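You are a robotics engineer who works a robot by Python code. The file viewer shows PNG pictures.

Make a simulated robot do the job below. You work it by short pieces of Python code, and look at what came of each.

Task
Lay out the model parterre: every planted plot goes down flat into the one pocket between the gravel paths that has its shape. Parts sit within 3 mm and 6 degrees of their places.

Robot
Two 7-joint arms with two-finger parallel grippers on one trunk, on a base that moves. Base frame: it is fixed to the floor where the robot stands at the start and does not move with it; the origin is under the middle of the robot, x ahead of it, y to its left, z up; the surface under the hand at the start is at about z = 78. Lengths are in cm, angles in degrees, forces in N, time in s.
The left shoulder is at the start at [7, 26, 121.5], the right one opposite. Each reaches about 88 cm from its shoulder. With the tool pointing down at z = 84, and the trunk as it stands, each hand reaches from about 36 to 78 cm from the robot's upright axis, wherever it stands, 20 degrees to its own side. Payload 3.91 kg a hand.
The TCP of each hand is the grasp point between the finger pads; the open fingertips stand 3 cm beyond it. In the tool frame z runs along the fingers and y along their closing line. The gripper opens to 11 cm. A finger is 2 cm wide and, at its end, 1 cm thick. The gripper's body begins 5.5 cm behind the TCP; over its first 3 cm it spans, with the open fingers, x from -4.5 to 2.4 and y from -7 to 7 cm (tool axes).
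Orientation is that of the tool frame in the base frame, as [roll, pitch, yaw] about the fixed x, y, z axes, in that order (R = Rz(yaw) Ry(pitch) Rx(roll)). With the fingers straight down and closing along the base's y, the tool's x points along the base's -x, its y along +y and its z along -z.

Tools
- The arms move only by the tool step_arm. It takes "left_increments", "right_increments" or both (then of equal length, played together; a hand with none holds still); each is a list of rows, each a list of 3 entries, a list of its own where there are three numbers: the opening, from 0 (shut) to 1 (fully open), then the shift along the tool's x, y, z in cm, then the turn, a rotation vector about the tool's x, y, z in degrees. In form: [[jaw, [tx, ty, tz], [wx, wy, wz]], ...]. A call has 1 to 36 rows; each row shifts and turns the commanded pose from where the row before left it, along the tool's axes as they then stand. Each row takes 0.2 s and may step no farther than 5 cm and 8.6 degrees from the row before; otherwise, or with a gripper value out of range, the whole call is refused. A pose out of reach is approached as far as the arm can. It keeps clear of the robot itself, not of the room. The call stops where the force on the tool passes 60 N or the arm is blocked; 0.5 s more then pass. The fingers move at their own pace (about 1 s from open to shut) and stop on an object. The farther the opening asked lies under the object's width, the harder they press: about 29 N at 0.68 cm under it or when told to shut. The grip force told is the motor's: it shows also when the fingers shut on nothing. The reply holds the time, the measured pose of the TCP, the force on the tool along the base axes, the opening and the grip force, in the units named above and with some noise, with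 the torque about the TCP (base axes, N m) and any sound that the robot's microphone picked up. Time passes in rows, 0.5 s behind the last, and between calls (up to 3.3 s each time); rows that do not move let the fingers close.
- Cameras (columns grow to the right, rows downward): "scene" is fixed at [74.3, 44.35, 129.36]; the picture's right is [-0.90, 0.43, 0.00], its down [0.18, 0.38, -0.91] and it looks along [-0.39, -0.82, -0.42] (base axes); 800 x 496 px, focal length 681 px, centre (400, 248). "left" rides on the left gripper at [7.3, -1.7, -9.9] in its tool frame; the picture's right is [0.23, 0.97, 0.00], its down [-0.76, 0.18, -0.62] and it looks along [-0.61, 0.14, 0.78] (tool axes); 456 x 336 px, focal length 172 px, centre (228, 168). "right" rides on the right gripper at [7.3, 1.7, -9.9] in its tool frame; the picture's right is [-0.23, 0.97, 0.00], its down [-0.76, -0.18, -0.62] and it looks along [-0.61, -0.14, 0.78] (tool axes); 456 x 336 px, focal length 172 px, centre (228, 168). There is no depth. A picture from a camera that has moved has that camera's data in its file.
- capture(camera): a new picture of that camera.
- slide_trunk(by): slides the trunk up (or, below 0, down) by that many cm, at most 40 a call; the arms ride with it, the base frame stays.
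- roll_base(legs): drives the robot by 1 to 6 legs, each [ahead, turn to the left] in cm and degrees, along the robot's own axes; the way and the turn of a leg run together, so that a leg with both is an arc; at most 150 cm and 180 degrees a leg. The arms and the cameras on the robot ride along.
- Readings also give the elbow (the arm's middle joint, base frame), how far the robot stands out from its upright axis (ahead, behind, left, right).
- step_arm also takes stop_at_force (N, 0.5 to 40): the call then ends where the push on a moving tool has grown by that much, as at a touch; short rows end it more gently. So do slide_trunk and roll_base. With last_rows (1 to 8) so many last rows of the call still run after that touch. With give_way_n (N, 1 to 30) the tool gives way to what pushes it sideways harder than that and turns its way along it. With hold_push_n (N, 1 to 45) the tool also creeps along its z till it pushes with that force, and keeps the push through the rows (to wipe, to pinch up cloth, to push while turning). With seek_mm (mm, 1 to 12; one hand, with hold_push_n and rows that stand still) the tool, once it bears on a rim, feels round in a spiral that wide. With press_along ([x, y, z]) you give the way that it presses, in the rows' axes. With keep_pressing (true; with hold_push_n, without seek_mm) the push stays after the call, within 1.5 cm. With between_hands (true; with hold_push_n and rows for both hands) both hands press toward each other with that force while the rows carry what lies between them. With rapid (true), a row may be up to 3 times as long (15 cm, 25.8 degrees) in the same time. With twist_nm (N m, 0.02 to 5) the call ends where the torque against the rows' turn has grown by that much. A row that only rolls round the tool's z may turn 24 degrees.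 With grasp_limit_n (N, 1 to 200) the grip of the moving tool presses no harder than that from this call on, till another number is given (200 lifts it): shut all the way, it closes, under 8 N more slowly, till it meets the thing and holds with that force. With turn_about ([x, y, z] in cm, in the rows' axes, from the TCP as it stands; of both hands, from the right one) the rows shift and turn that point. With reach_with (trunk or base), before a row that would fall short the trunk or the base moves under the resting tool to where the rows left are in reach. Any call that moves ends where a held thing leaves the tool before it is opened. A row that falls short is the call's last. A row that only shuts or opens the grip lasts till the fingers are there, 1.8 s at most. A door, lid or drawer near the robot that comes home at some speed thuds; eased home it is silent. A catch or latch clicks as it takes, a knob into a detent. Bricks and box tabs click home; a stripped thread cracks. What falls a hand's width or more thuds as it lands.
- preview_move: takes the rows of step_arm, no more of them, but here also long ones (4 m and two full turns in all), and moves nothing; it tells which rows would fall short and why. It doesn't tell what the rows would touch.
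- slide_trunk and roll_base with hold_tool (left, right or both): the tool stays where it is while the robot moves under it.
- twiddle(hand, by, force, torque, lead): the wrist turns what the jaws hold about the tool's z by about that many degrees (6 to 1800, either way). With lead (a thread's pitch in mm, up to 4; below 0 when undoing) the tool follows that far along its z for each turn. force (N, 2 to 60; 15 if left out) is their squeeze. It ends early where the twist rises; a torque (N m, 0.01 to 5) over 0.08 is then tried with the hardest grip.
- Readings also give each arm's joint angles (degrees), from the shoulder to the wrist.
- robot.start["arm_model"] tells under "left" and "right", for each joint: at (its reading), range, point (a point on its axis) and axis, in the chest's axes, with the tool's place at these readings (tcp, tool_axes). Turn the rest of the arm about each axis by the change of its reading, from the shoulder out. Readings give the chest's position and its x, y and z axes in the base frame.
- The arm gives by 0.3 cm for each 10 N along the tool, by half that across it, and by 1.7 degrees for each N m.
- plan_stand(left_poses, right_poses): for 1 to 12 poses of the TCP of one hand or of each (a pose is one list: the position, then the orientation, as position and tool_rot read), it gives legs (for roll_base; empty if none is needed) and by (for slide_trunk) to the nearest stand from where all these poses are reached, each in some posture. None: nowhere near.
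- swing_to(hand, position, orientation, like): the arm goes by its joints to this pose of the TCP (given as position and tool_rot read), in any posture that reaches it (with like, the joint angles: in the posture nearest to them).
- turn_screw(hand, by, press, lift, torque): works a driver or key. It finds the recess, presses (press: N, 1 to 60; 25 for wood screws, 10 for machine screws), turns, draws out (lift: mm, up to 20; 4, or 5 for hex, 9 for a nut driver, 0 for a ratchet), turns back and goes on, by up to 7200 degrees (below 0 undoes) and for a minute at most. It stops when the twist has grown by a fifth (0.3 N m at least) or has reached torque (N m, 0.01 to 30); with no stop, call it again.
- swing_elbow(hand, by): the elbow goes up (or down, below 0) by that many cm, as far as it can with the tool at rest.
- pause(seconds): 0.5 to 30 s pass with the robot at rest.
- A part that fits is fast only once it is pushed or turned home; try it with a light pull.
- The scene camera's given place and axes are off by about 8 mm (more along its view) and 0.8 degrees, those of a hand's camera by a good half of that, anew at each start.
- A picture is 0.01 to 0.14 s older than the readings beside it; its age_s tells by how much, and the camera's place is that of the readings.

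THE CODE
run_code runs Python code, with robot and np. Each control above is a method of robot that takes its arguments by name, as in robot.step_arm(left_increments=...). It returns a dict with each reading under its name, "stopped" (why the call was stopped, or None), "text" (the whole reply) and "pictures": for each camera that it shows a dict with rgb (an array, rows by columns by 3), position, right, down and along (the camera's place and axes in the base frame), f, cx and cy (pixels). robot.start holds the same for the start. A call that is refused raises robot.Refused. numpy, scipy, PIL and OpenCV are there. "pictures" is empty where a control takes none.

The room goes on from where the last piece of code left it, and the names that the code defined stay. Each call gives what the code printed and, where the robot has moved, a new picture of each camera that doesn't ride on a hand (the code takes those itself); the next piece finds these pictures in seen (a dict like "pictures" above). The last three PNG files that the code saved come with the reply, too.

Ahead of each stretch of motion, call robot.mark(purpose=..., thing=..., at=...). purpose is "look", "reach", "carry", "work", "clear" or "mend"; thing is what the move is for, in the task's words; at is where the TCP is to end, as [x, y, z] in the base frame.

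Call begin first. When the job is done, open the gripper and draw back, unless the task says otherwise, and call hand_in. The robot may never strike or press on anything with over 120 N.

Request:
begin()

```text
The code runs in /workdir/runs/start0.
time_s: 0.0
left_position: [31.68, -2.02, 112.9]
left_tool_rot: [-180.0, -0.1, 180.0]
left_wrist_force: [0.7, -0.7, -0.2]
left_torque: [-0.02, 0.02, 0.01]
left_width: 11.03
left_grasp_force: 0.1
left_joint angles: [133.2, -2.1, -95.6, 121.9, -58.5, 32.0, -138.9]
left_elbow: [34.65, 21.35, 147.35]
right_position: [38.89, -50.31, 105.42]
right_tool_rot: [-179.9, -0.1, 180.0]
right_wrist_force: [0.9, 0.4, 0.1]
right_torque: [0.01, 0.01, 0.0]
right_width: 10.99
right_grasp_force: 0.0
right_joint angles: [-20.8, 122.0, 12.0, 118.0, -65.2, 20.6, 131.9]
right_elbow: [16.85, -57.85, 139.42]
trunk travel left (down, up): [-72.5, 21.5]
robot x, y, heading: [-0.14, 0.1, 0.1]
stands out: [44.3, 28.4, 32.3, 66.1]
chest position: [0.06, -0.07, 121.58]
chest axes: [[1.0, 0.0, -0.0001], [0.0, 1.0, 0.0002], [0.0001, -0.0002, 1.0]]
at 0 s; pictures: scene
```

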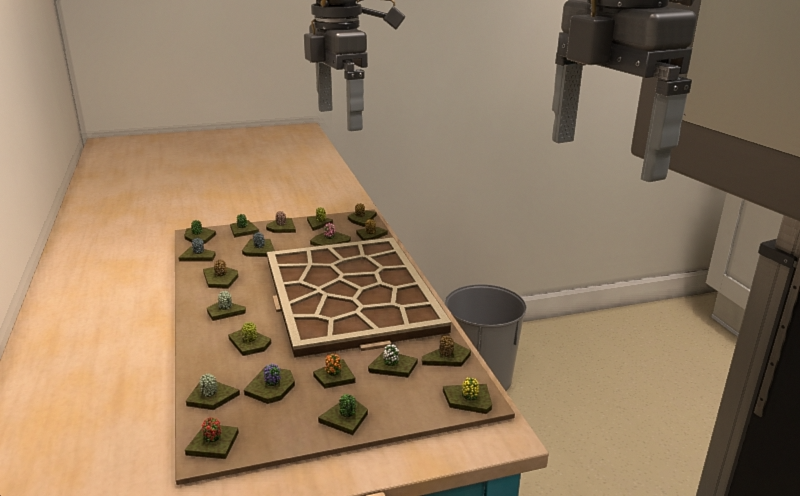

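```python
from PIL import Image
import cv2, json
print(robot.start.keys())
print(robot.start['arm_model'])
pics={}
for c in ['scene','left','right']:
    r=robot.capture(camera=c)
    p=r['pictures'][c]
    pics[c]=p
    print(c,{k:v for k,v in p.items() if k!='rgb'})
    im=Image.fromarray(p['rgb'])
    if c=='scene':
        im=im.crop((150,180,550,496)).resize((1600,1264),Image.LANCZOS)
    else: im=im.resize((456*3,336*3),Image.LANCZOS)
    im.save(f'{c}0.png')
print(r['text'])
```

```text
dict_keys(['stopped', 'text', 'time_s', 'left_position', 'left_tool_rot', 'left_wrist_force', 'left_torque', 'left_width', 'left_grasp_force', 'left_joint angles', 'left_elbow', 'right_position', 'right_tool_rot', 'right_wrist_force', 'right_torque', 'right_width', 'right_grasp_force', 'right_joint angles', 'right_elbow', 'trunk travel left (down, up)', 'robot x, y, heading', 'stands out', 'chest position', 'chest axes', 'pictures', 'arm_model'])
{'left': {'at': [133.22, -2.12, -95.56, 121.92, -58.47, 32.01, -138.85], 'range': [[-66.0, 170.0], [-23.0, 147.0], [-147.0, 147.0], [2.0, 144.0], [-84.0, 84.0], [-115.0, 115.0], [-172.0, 172.0]], 'point': [[6.98, 18.81, 0.0], [6.98, 26.05, 0.0], [15.25, 25.63, 7.77], [34.66, 21.57, 25.61], [28.49, 0.7, 16.97], [31.58, -2.0, 10.4], [31.58, -2.0, 4.9]], 'axis': [[0.0, -1.0, 0.0002], [-0.6849, 0.0002, 0.7286], [-0.7281, 0.0367, -0.6845], [0.6843, 0.0967, -0.7227], [-0.6389, 0.5572, -0.5304], [0.6573, 0.7536, -0.0003], [-0.0001, 0.0004, 1.0]], 'slides': [False, False, False, False, False, False, False], 'tcp': [31.59, -2.01, -8.6], 'tool_axes': [[-1.0, -0.0009, -0.0001], [-0.0009, 1.0, -0.0004], [0.0001, -0.0004, -1.0]]}, 'right': {'at': [-20.81, 121.96, 12.03, 118.03, -65.16, 20.56, 131.9], 'range': [[-66.0, 170.0], [-23.0, 147.0], [-147.0,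 147.0], [2.0, 144.0], [-84.0, 84.0], [-115.0, 115.0], [-172.0, 172.0]], 'point': [[6.98, -18.75, 0.01], [6.98, -25.98, 0.01], [9.12, -35.61, 5.63], [17.13, -57.74, 18.18], [37.03, -48.39, 10.14], [38.85, -50.42, 2.89], [38.85, -50.42, -2.61]], 'axis': [[0.0, -1.0, 0.0002], [-0.9348, 0.0001, 0.3552], [0.188, -0.8483, 0.4951], [0.0999, 0.518, 0.8496], [0.6251, -0.6969, 0.3514], [0.7444, 0.6677, -0.0001], [0.0001, -0.0002, -1.0]], 'slides': [False, False, False, False, False, False, False], 'tcp': [38.85, -50.43, -16.11], 'tool_axes': [[-1.0, 0.0002, -0.0001], [0.0002, 1.0, -0.0002], [0.0001, -0.0002, -1.0]]}}
scene {'position': array([ 74.3 ,  44.35, 129.36]), 'right': array([-0.9009,  0.4341,  0.    ]), 'down': array([ 0.1841,  0.3821, -0.9056]), 'along': array([-0.3931, -0.8158, -0.4241]), 'f': 681.4, 'cx': 400.0, 'cy': 248.0, 'age_s': 0.09}
left {'position': array([ 24.39,  -3.93, 122.81]), 'right': array([-2.289e-01,  9.735e-01, -2.000e-04]), 'down': array([0.7616, 0.1792, 0.6228]), 'along': array([ 0.6064,  0.1424, -0.7824]), 'f': 171.6, 'cx': 228.0, 'cy': 168.0, 'age_s': 0.041}
right {'position': array([ 31.47, -48.78, 115.29]), 'right': array([ 2.272e-01,  9.738e-01, -1.000e-04]), 'down': array([ 0.7615, -0.1776,  0.6234]), 'along': array([ 0.6071, -0.1417, -0.7819]), 'f': 171.6, 'cx': 228.0, 'cy': 168.0, 'age_s': 0.022}
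taken
at 0 s; pictures: scene0.png, left0.png, right0.png
```

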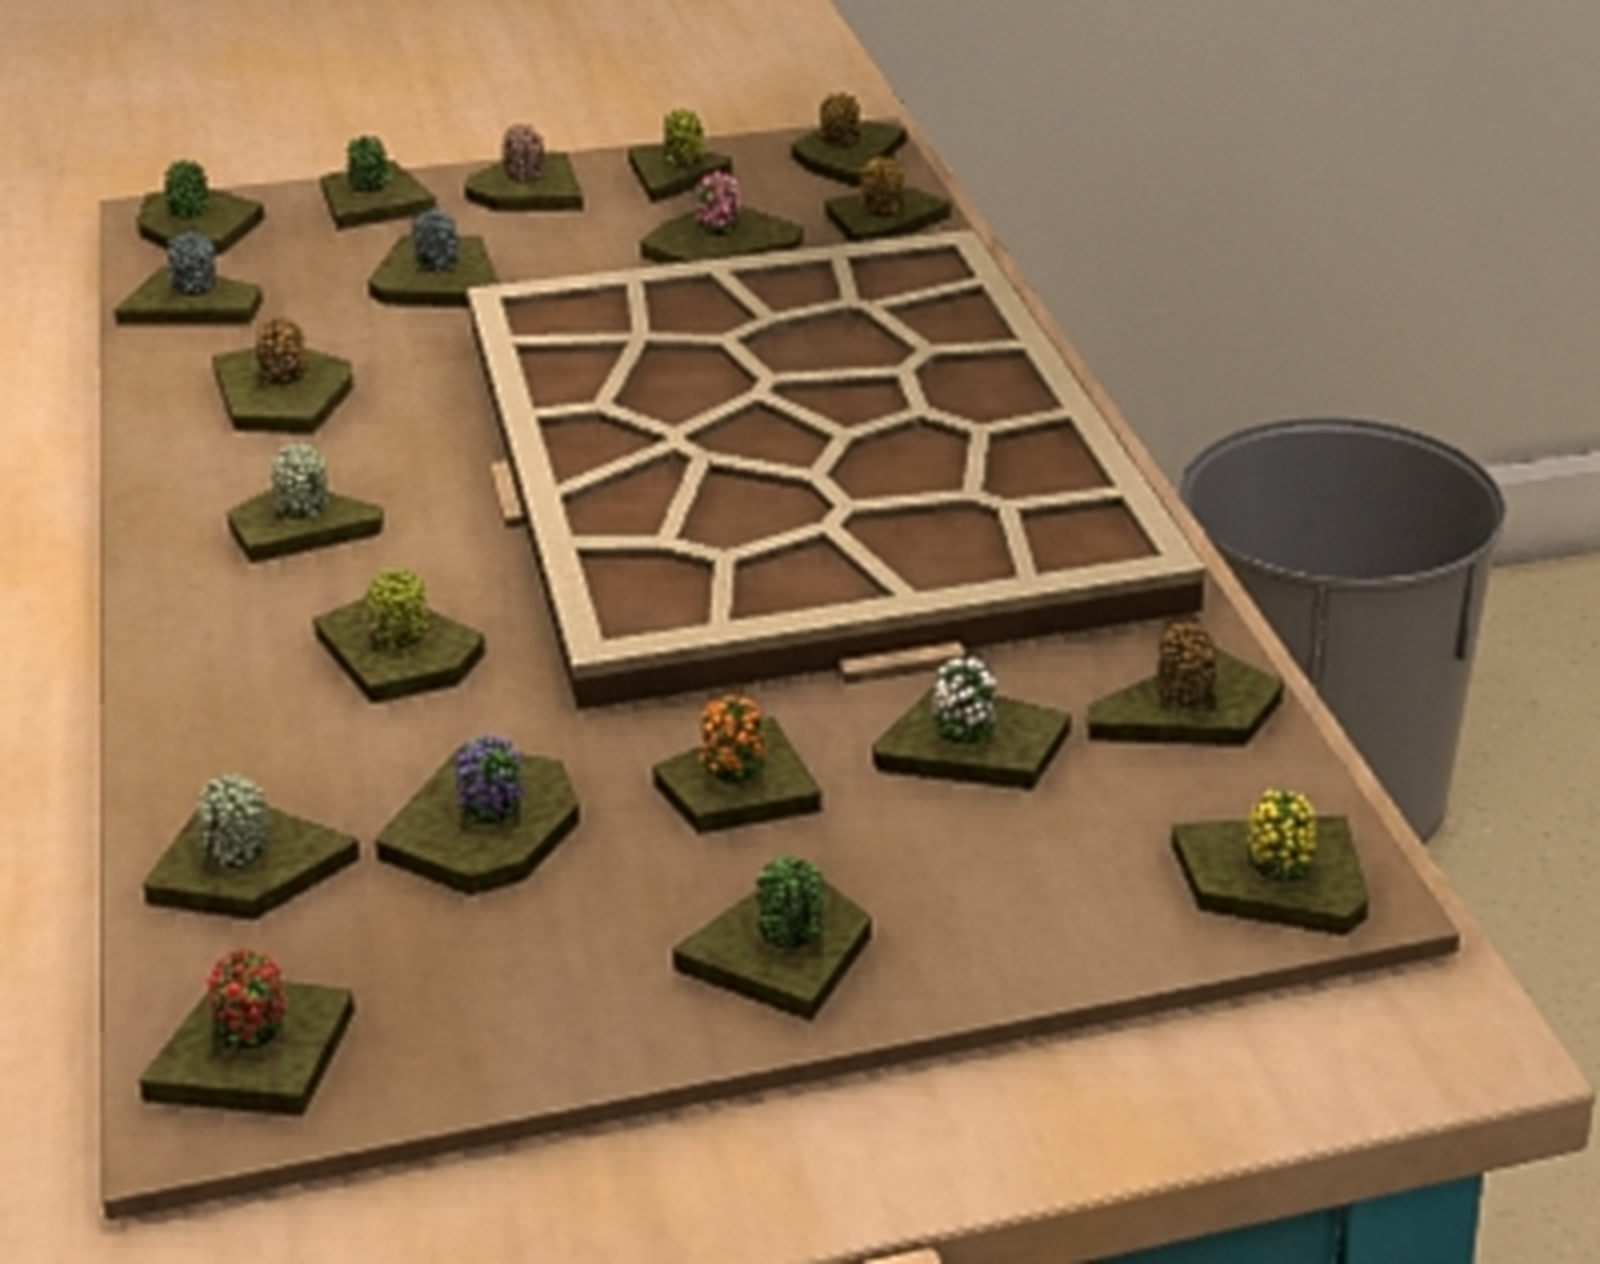

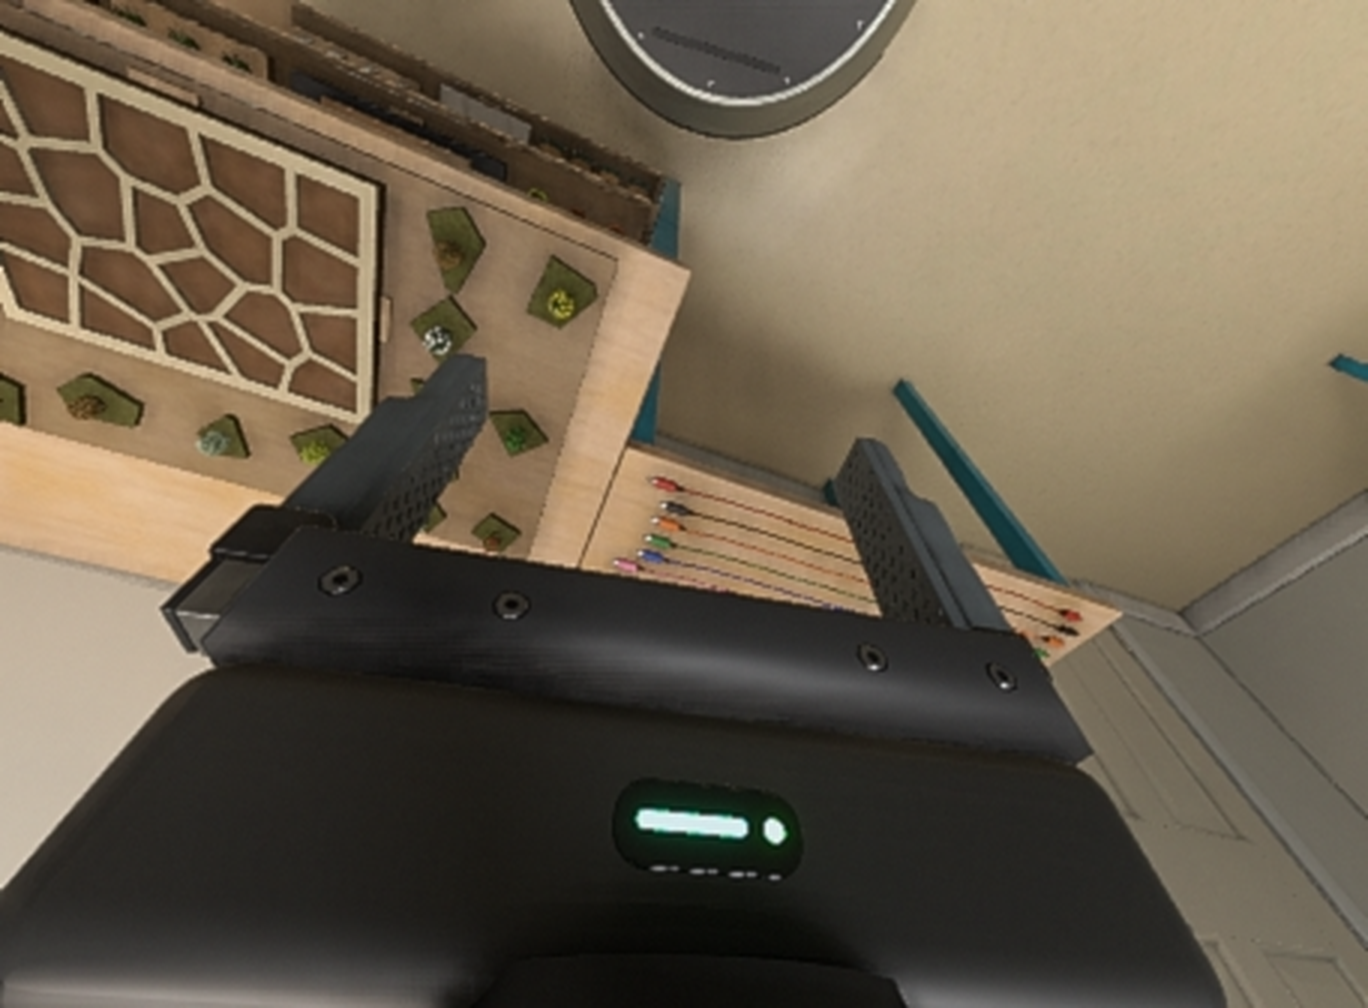

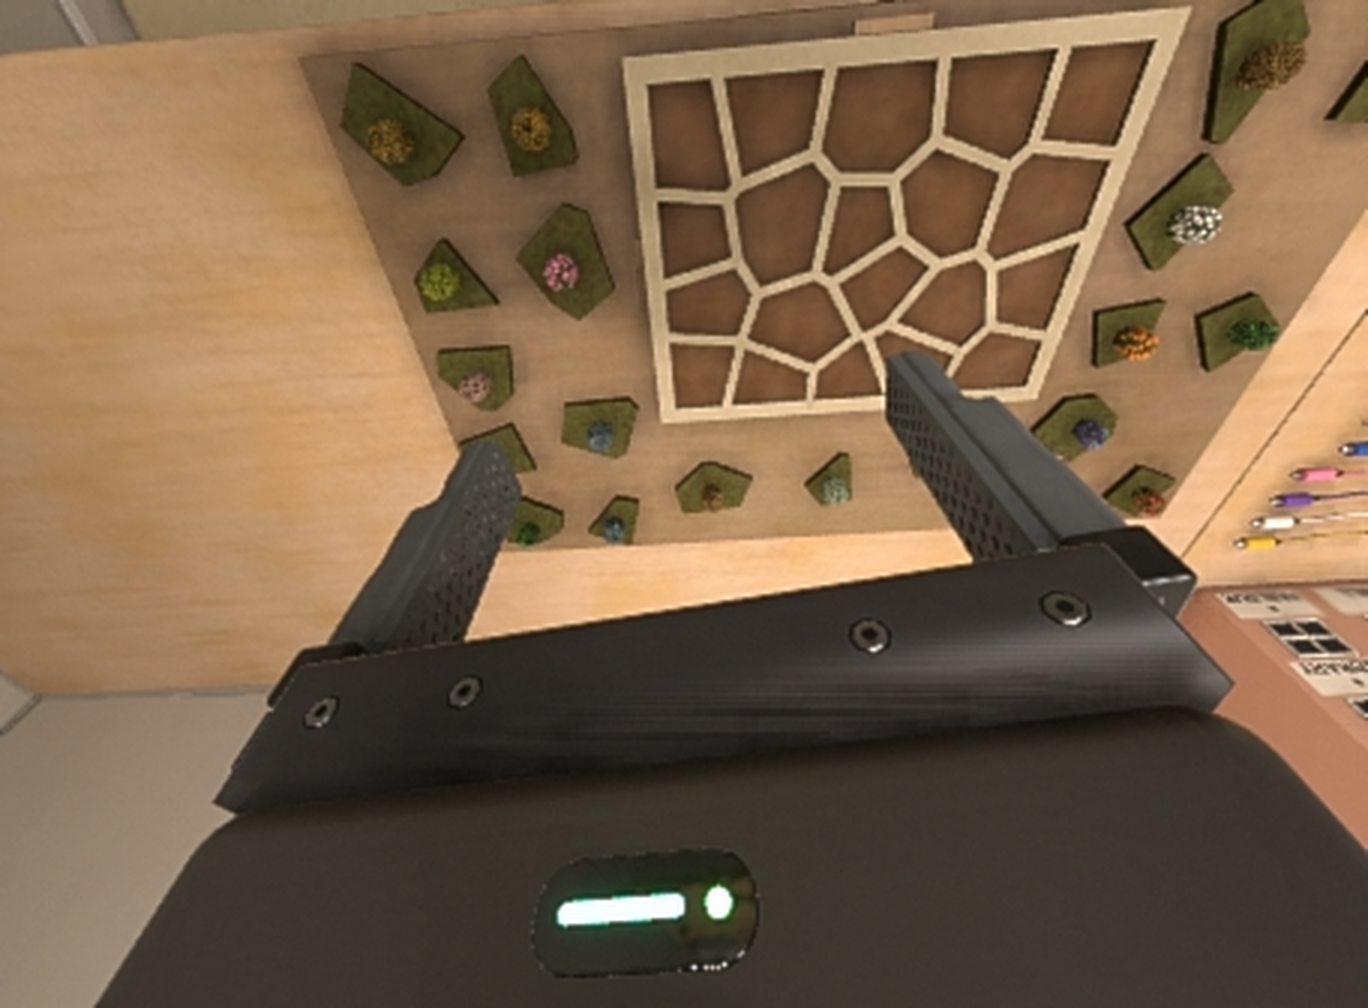

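```python
from scipy.spatial.transform import Rotation as Rot
import pickle
def cap(c,n=6):
    ims=[];ps=[]
    for i in range(n):
        r=robot.capture(camera=c); p=r['pictures'][c]
        ims.append(p['rgb'].astype(np.float32)); ps.append(p)
    q=dict(ps[-1]); q['rgb']=np.mean(ims,0)
    for k in ['position','right','down','along']:
        q[k]=np.mean([p[k] for p in ps],0)
    q['spread']=float(np.std(ims,0).mean())
    q['cam']=c
    return q
P0={c:cap(c,10) for c in ['scene','left','right']}
for c in P0: print(c,P0[c]['spread'],P0[c]['position'])
def camR(p):
    R=np.array([p['right'],p['down'],p['along']],float).T
    u,s,vt=np.linalg.svd(R); return u@vt
def proj(p,X):
    X=np.asarray(X,float); d=(X-p['position'])@camR(p)
    return np.stack([p['cx']+p['f']*d[...,0]/d[...,2],p['cy']+p['f']*d[...,1]/d[...,2]],-1)
def ray(p,uv):
    uv=np.asarray(uv,float)
    d=np.stack([(uv[...,0]-p['cx'])/p['f'],(uv[...,1]-p['cy'])/p['f'],np.ones(uv.shape[:-1])],-1)
    return d@camR(p).T
def unproj(p,uv,z):
    d=ray(p,uv); t=(z-p['position'][2])/d[...,2]
    return p['position']+d*t[...,None]
def ortho(p,z,x0,x1,y0,y1,s,interp=cv2.INTER_CUBIC):
    # image: columns = y (increasing right), rows = x (increasing down)
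    xs=x0+(np.arange(int(round((x1-x0)*s)))+.5)/s; ys=y0+(np.arange(int(round((y1-y0)*s)))+.5)/s
    X,Y=np.meshgrid(xs,ys,indexing='ij')
    uv=proj(p,np.stack([X,Y,np.full_like(X,z)],-1))-0.5
    return cv2.remap(p['rgb'].astype(np.float32),uv[...,0].astype(np.float32),uv[...,1].astype(np.float32),interp)
def save(a,name):
    Image.fromarray(np.clip(a,0,255).astype(np.uint8)).save(name)
for c in P0:
    save(ortho(P0[c],79,20,75,-80,0,20),f'o_{c}.png')
```

```text
scene 0.7119424939155579 [ 74.3   44.35 129.36]
left 3.710207223892212 [ 24.39  -3.93 122.81]
right 5.223211765289307 [ 31.47 -48.78 115.29]
at 0 s; pictures: o_scene.png, o_left.png, o_right.png
```

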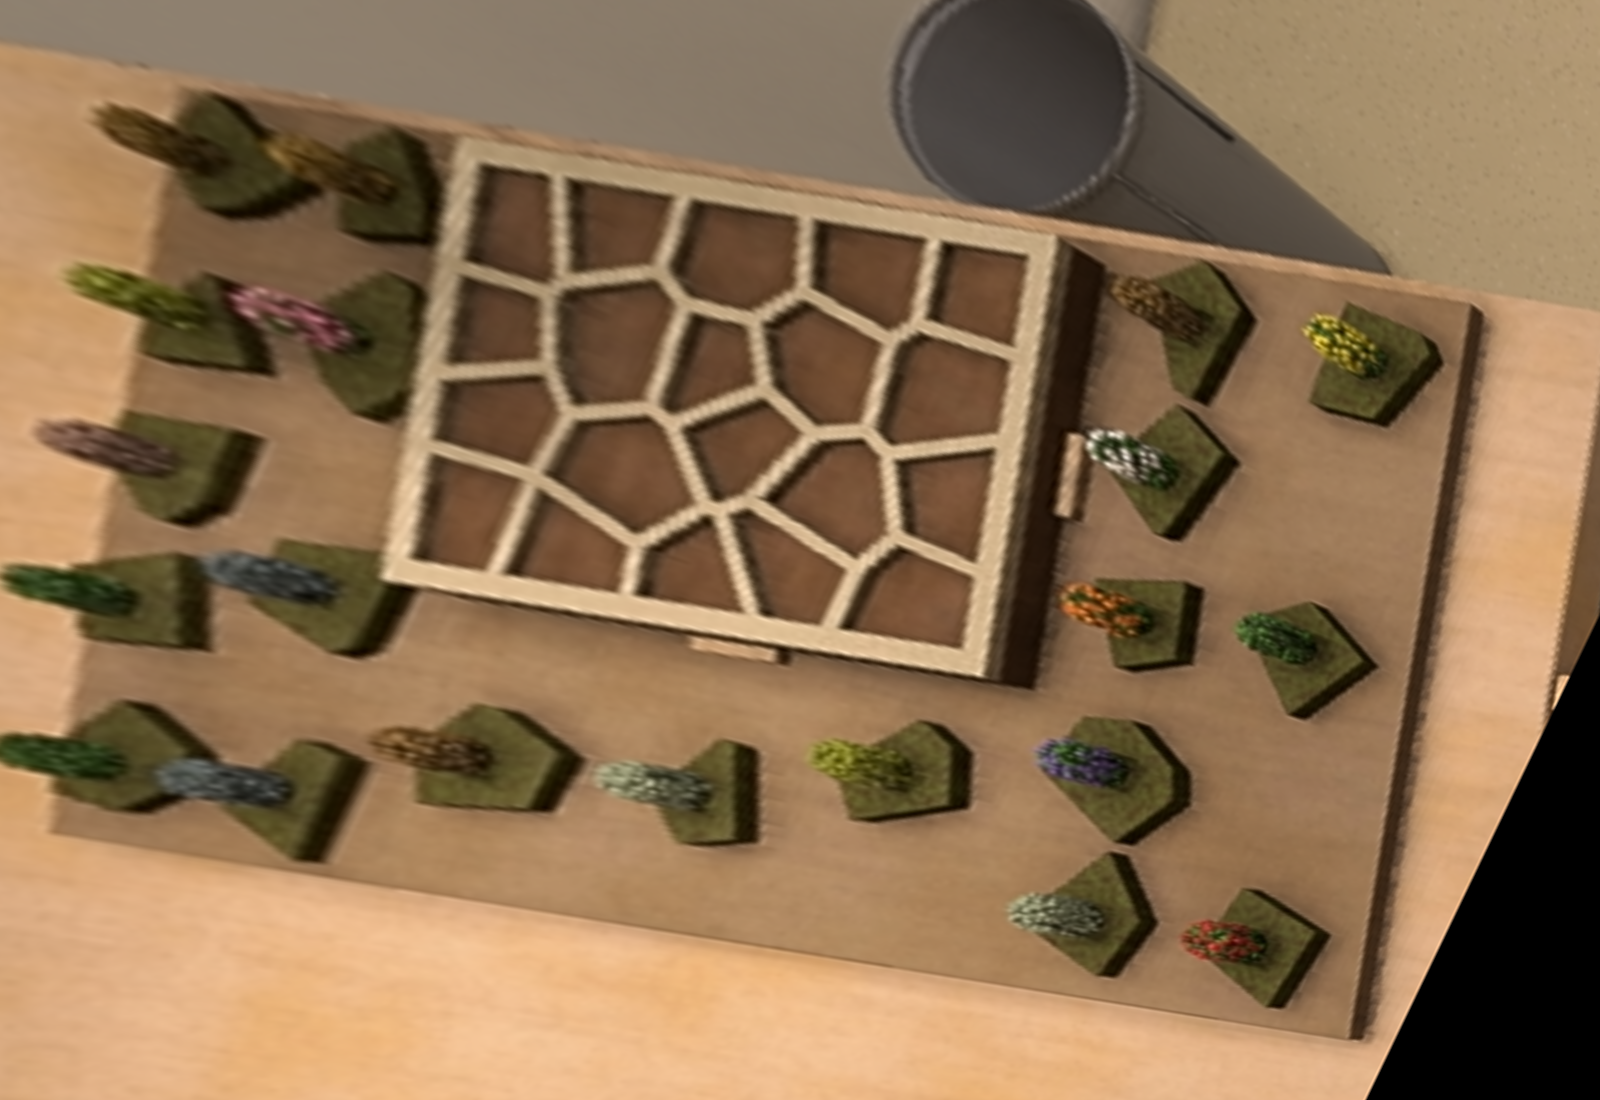

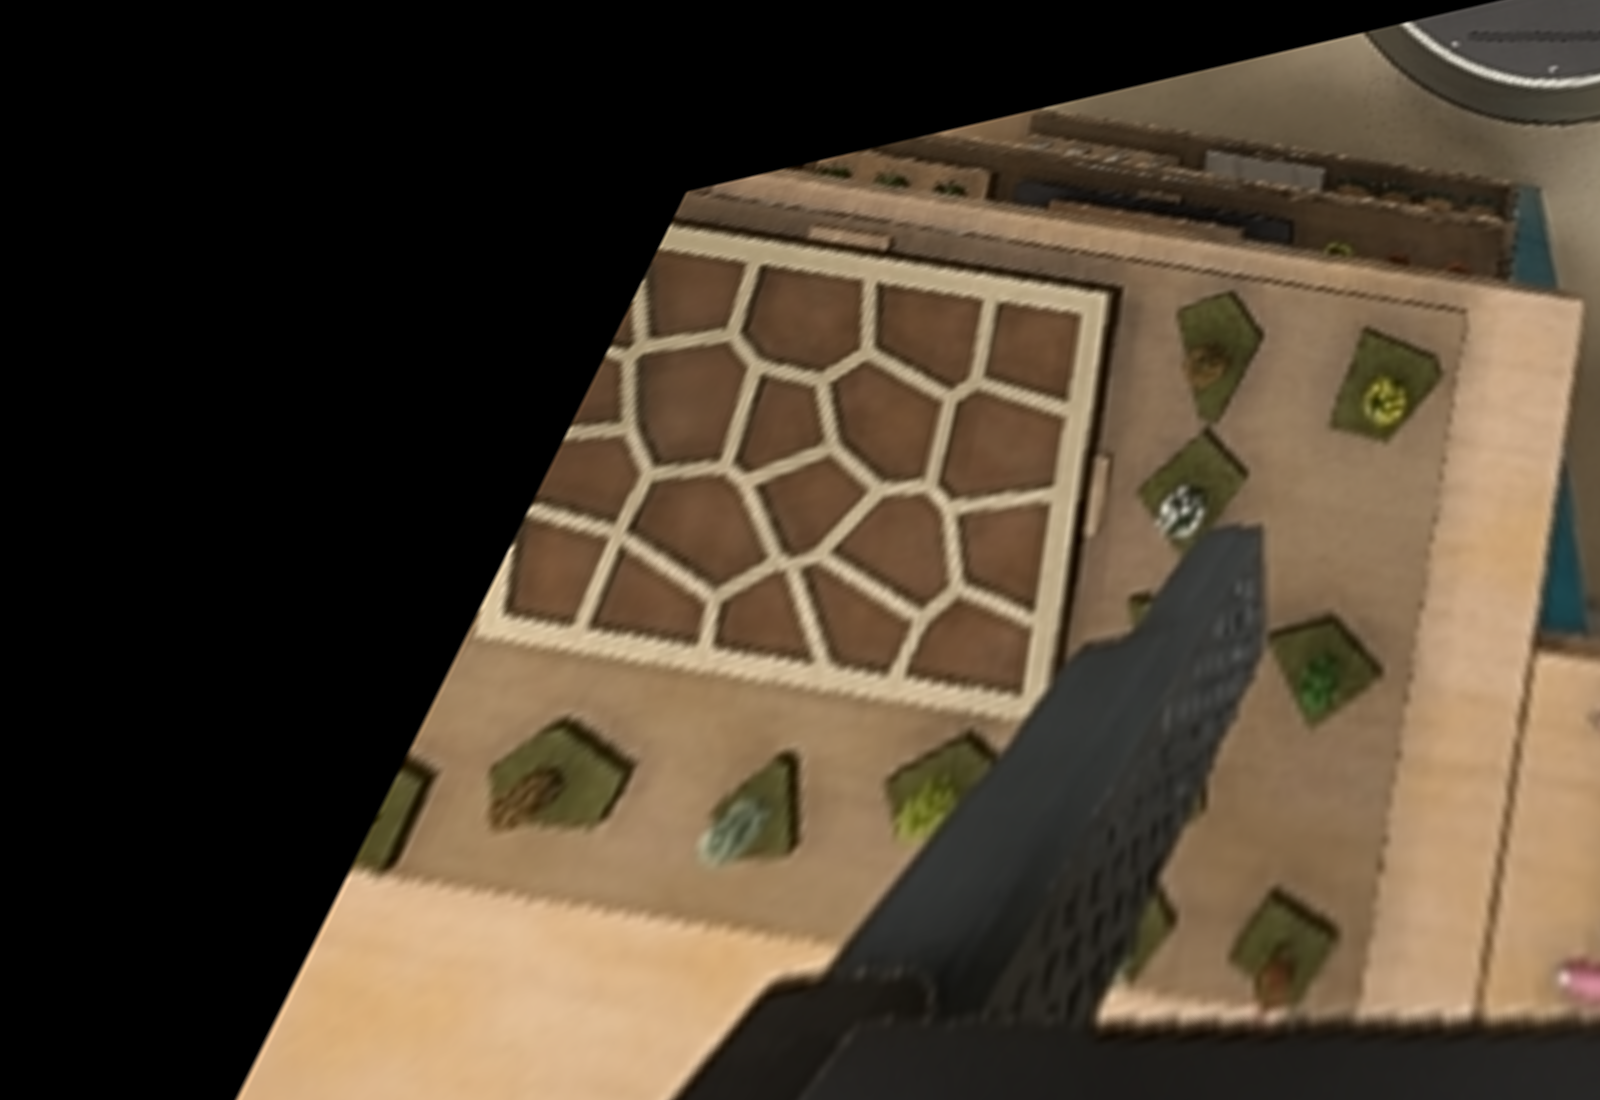

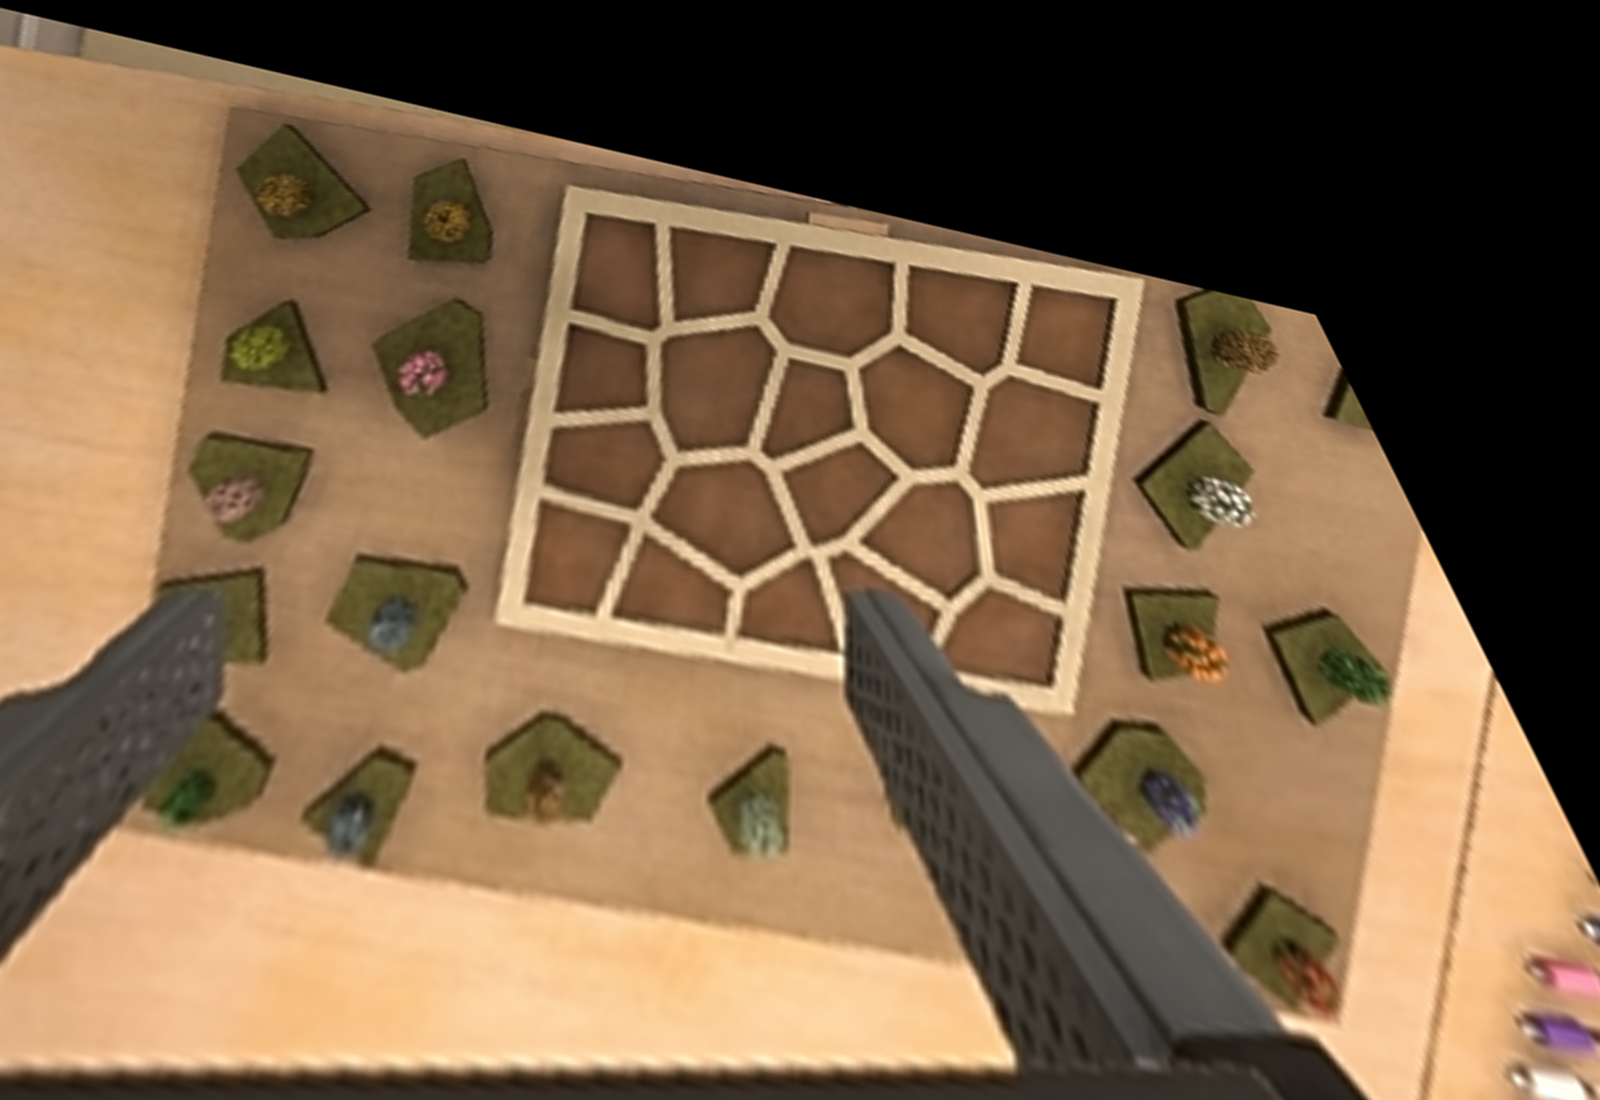

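```python
def zoom(p,u0,v0,u1,v1,k,name=None):
    a=cv2.resize(p['rgb'][v0:v1,u0:u1].astype(np.float32),None,fx=k,fy=k,interpolation=cv2.INTER_CUBIC)
    if name: save(a,name)
    return a
a=zoom(P0['scene'],260,230,470,390,7,'z1.png')
a=zoom(P0['scene'],175,330,385,470,7,'z2.png')
a=zoom(P0['right'],100,0,420,190,5,'z3.png')
```

```text
at 0 s; pictures: z1.png, z2.png, z3.png
```

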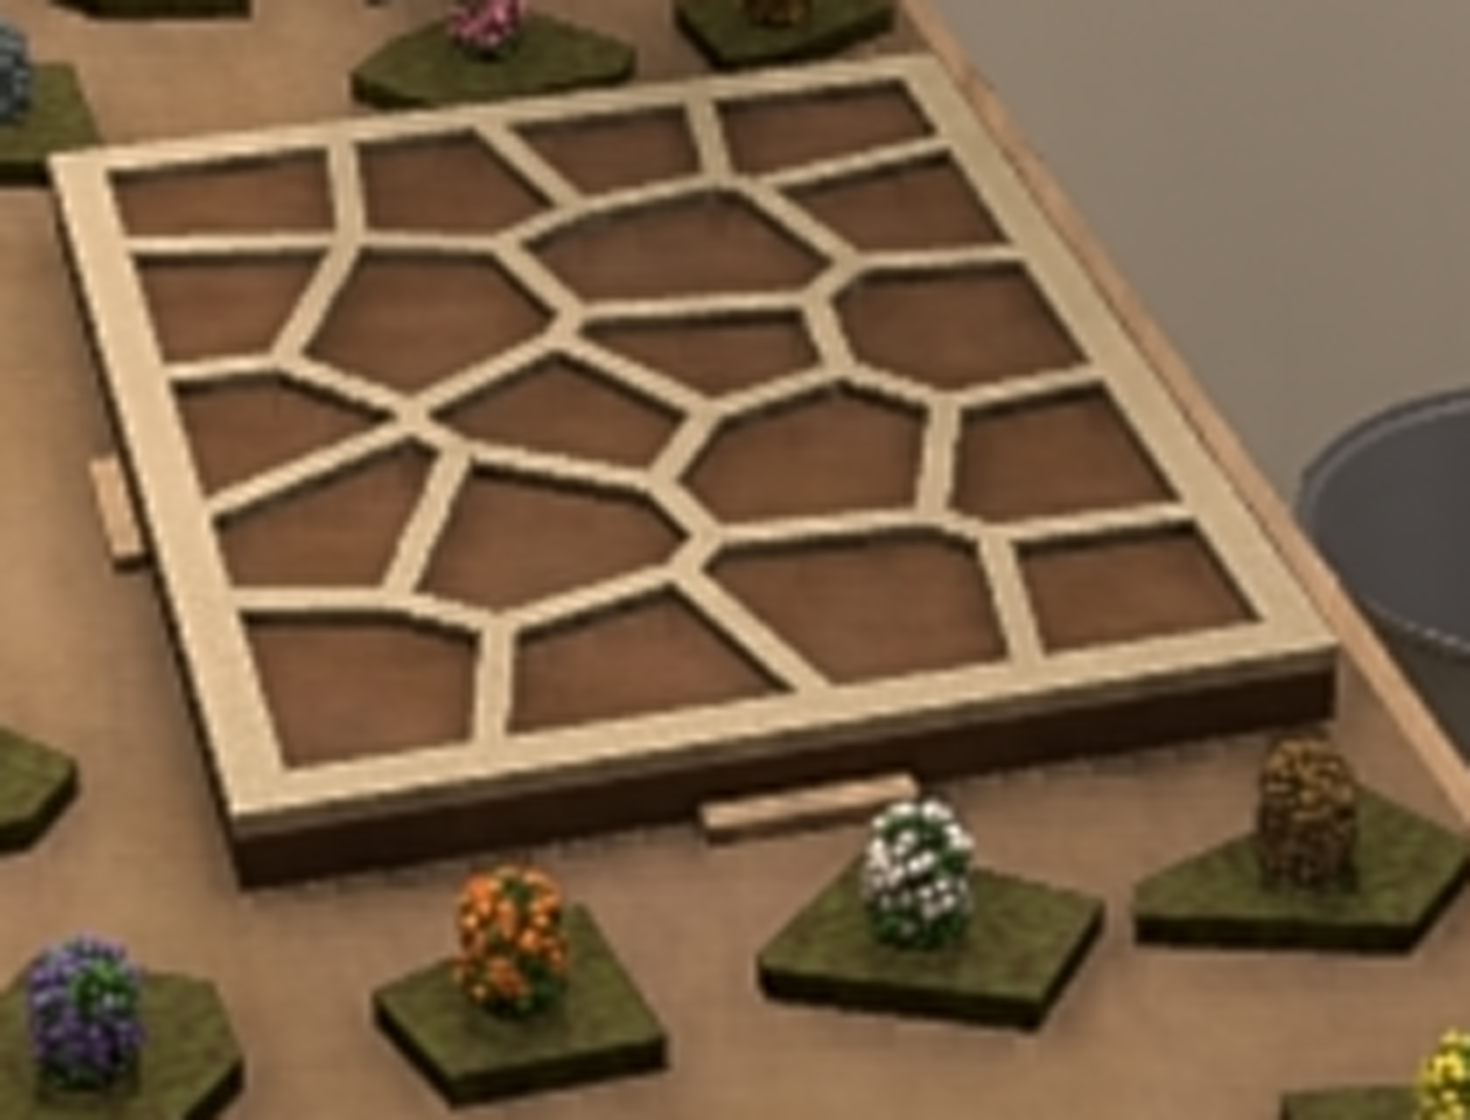

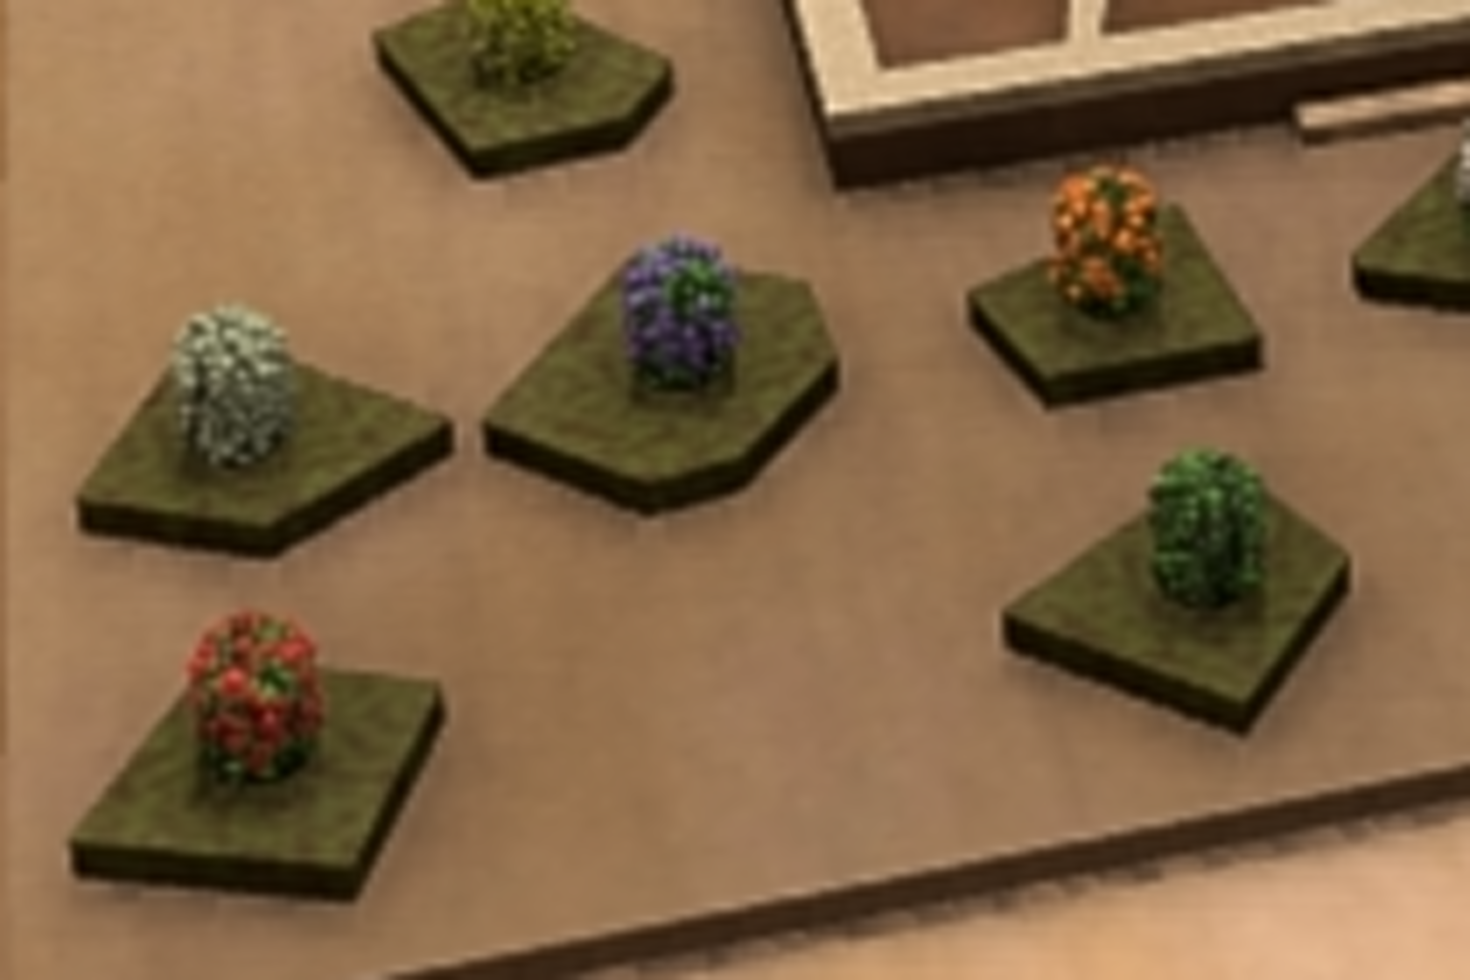

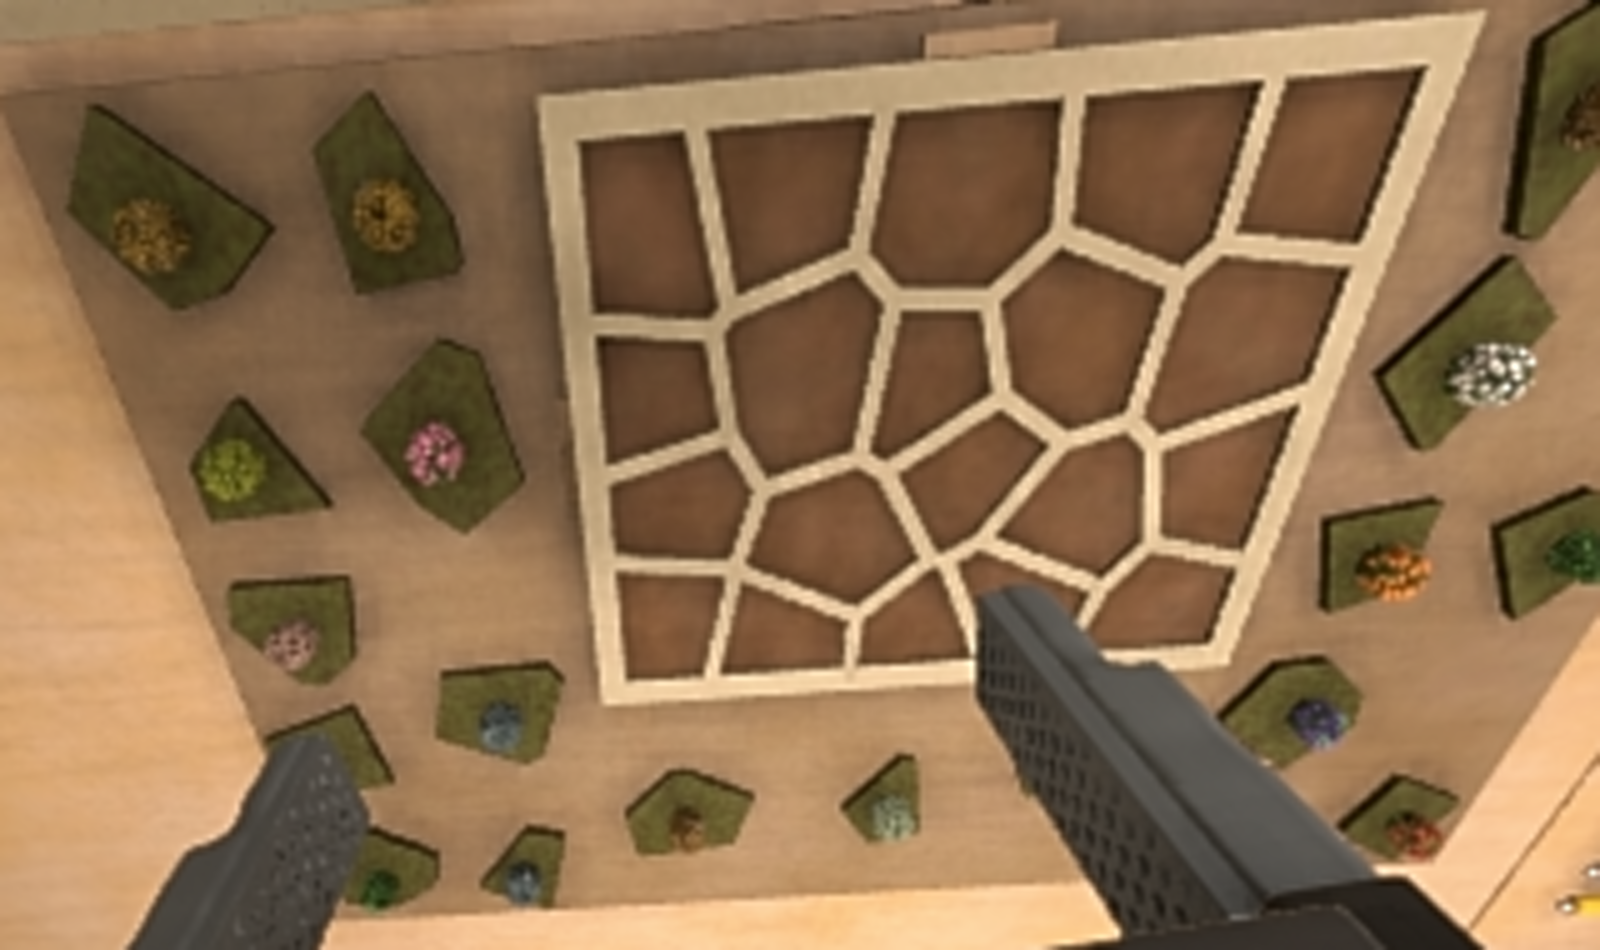

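```python
from scipy.optimize import least_squares
from scipy.ndimage import map_coordinates, gaussian_filter1d
pk_px={
'A1':[(586,213),(655,222),(660,327),(573,311)],
'A2':[(669,225),(777,242),(758,311),(674,321)],
'A3':[(791,244),(895,262),(893,333),(851,356),(790,345),(770,318)],
'A4':[(908,264),(1018,282),(1003,364),(985,374),(906,332)],
'A5':[(1031,285),(1117,298),(1102,388),(1017,365)],
'B1':[(570,323),(647,342),(645,407),(554,413)],
'B2':[(661,338),(757,325),(776,352),(750,447),(674,452),(660,413)],
'B3':[(790,359),(846,370),(855,428),(765,459)],
'B4':[(859,368),(899,345),(978,385),(958,465),(910,468),(868,434)],
'B5':[(991,388),(1009,377),(1100,402),(1087,477),(985,490),(972,472)],
'C1':[(552,426),(650,421),(665,462),(638,508),(541,486)],
'C2':[(675,468),(753,461),(766,469),(802,545),(742,577),(648,519)],
'C3':[(781,472),(860,442),(897,476),(845,535),(817,542)],
'C4':[(909,482),(960,478),(975,500),(981,575),(947,603),(858,542)],
'C5':[(988,503),(1085,490),(1066,603),(994,576)],
'D1':[(539,498),(632,523),(598,606),(524,594)],
'D2':[(645,532),(732,590),(727,635),(612,614)],
'D3':[(745,589),(810,556),(840,650),(740,636)],
'D4':[(826,555),(847,552),(937,611),(920,662),(855,652)],
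'D5':[(950,618),(987,587),(1063,615),(1051,683),(933,665)]}
def o2w(px): 
    px=np.array(px,float); return np.stack([20+px[...,1]/20,-80+px[...,0]/20],-1)
# corners of the tray in the three ortho pictures
cR=[(568,186),(1143,280),(1072,713),(497,621)]
cS=[(462,138),(1058,236),(985,677),(383,577)]
cL=[None,(1110,292),None,None]
iR=[(586,213),(1117,298),(1051,683),(524,594)]
iS=[(485,166),(1030,254),(964,648),(413,556)]
iL=[None,(1083,314),(1023,694),(505,608)]
def w3(px,z=79): return np.r_[o2w(px),z]
def tri(obs):
    A=np.zeros((3,3));b=np.zeros(3)
    for p,X in obs:
        d=X-p['position'];d/=np.linalg.norm(d);M=np.eye(3)-np.outer(d,d);A+=M;b+=M@p['position']
    return np.linalg.solve(A,b)
for a,b,c in zip(cR+iR,cS+iS,cL+iL):
    obs=[(P0['right'],w3(a)),(P0['scene'],w3(b))]
    s=str(tri(obs).round(2))
    if c: s+='  RL '+str(tri([obs[0],(P0['left'],w3(c))]).round(2))
    print(s)
save(ortho(P0['right'],80.5,28,58,-57,-21,45),'z1.png')
save(ortho(P0['scene'],80.5,28,58,-57,-21,45),'z2.png')
save(ortho(P0['left'],80.5,28,58,-57,-21,45),'z3.png')
```

```text
[ 29.47 -51.39  81.74]
[ 33.71 -24.22  81.04]  RL [ 34.08 -23.83  80.44]
[ 54.52 -27.66  80.97]
[ 49.99 -54.87  81.62]
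[ 30.7  -50.56  81.62]
[ 34.58 -25.5   81.09]  RL [ 35.03 -25.11  80.51]
[ 53.12 -28.66  80.97]  RL [ 53.61 -28.1   80.23]
[ 48.88 -53.66  81.49]  RL [ 49.6  -53.68  79.82]
at 0 s; pictures: z1.png, z2.png, z3.png
```

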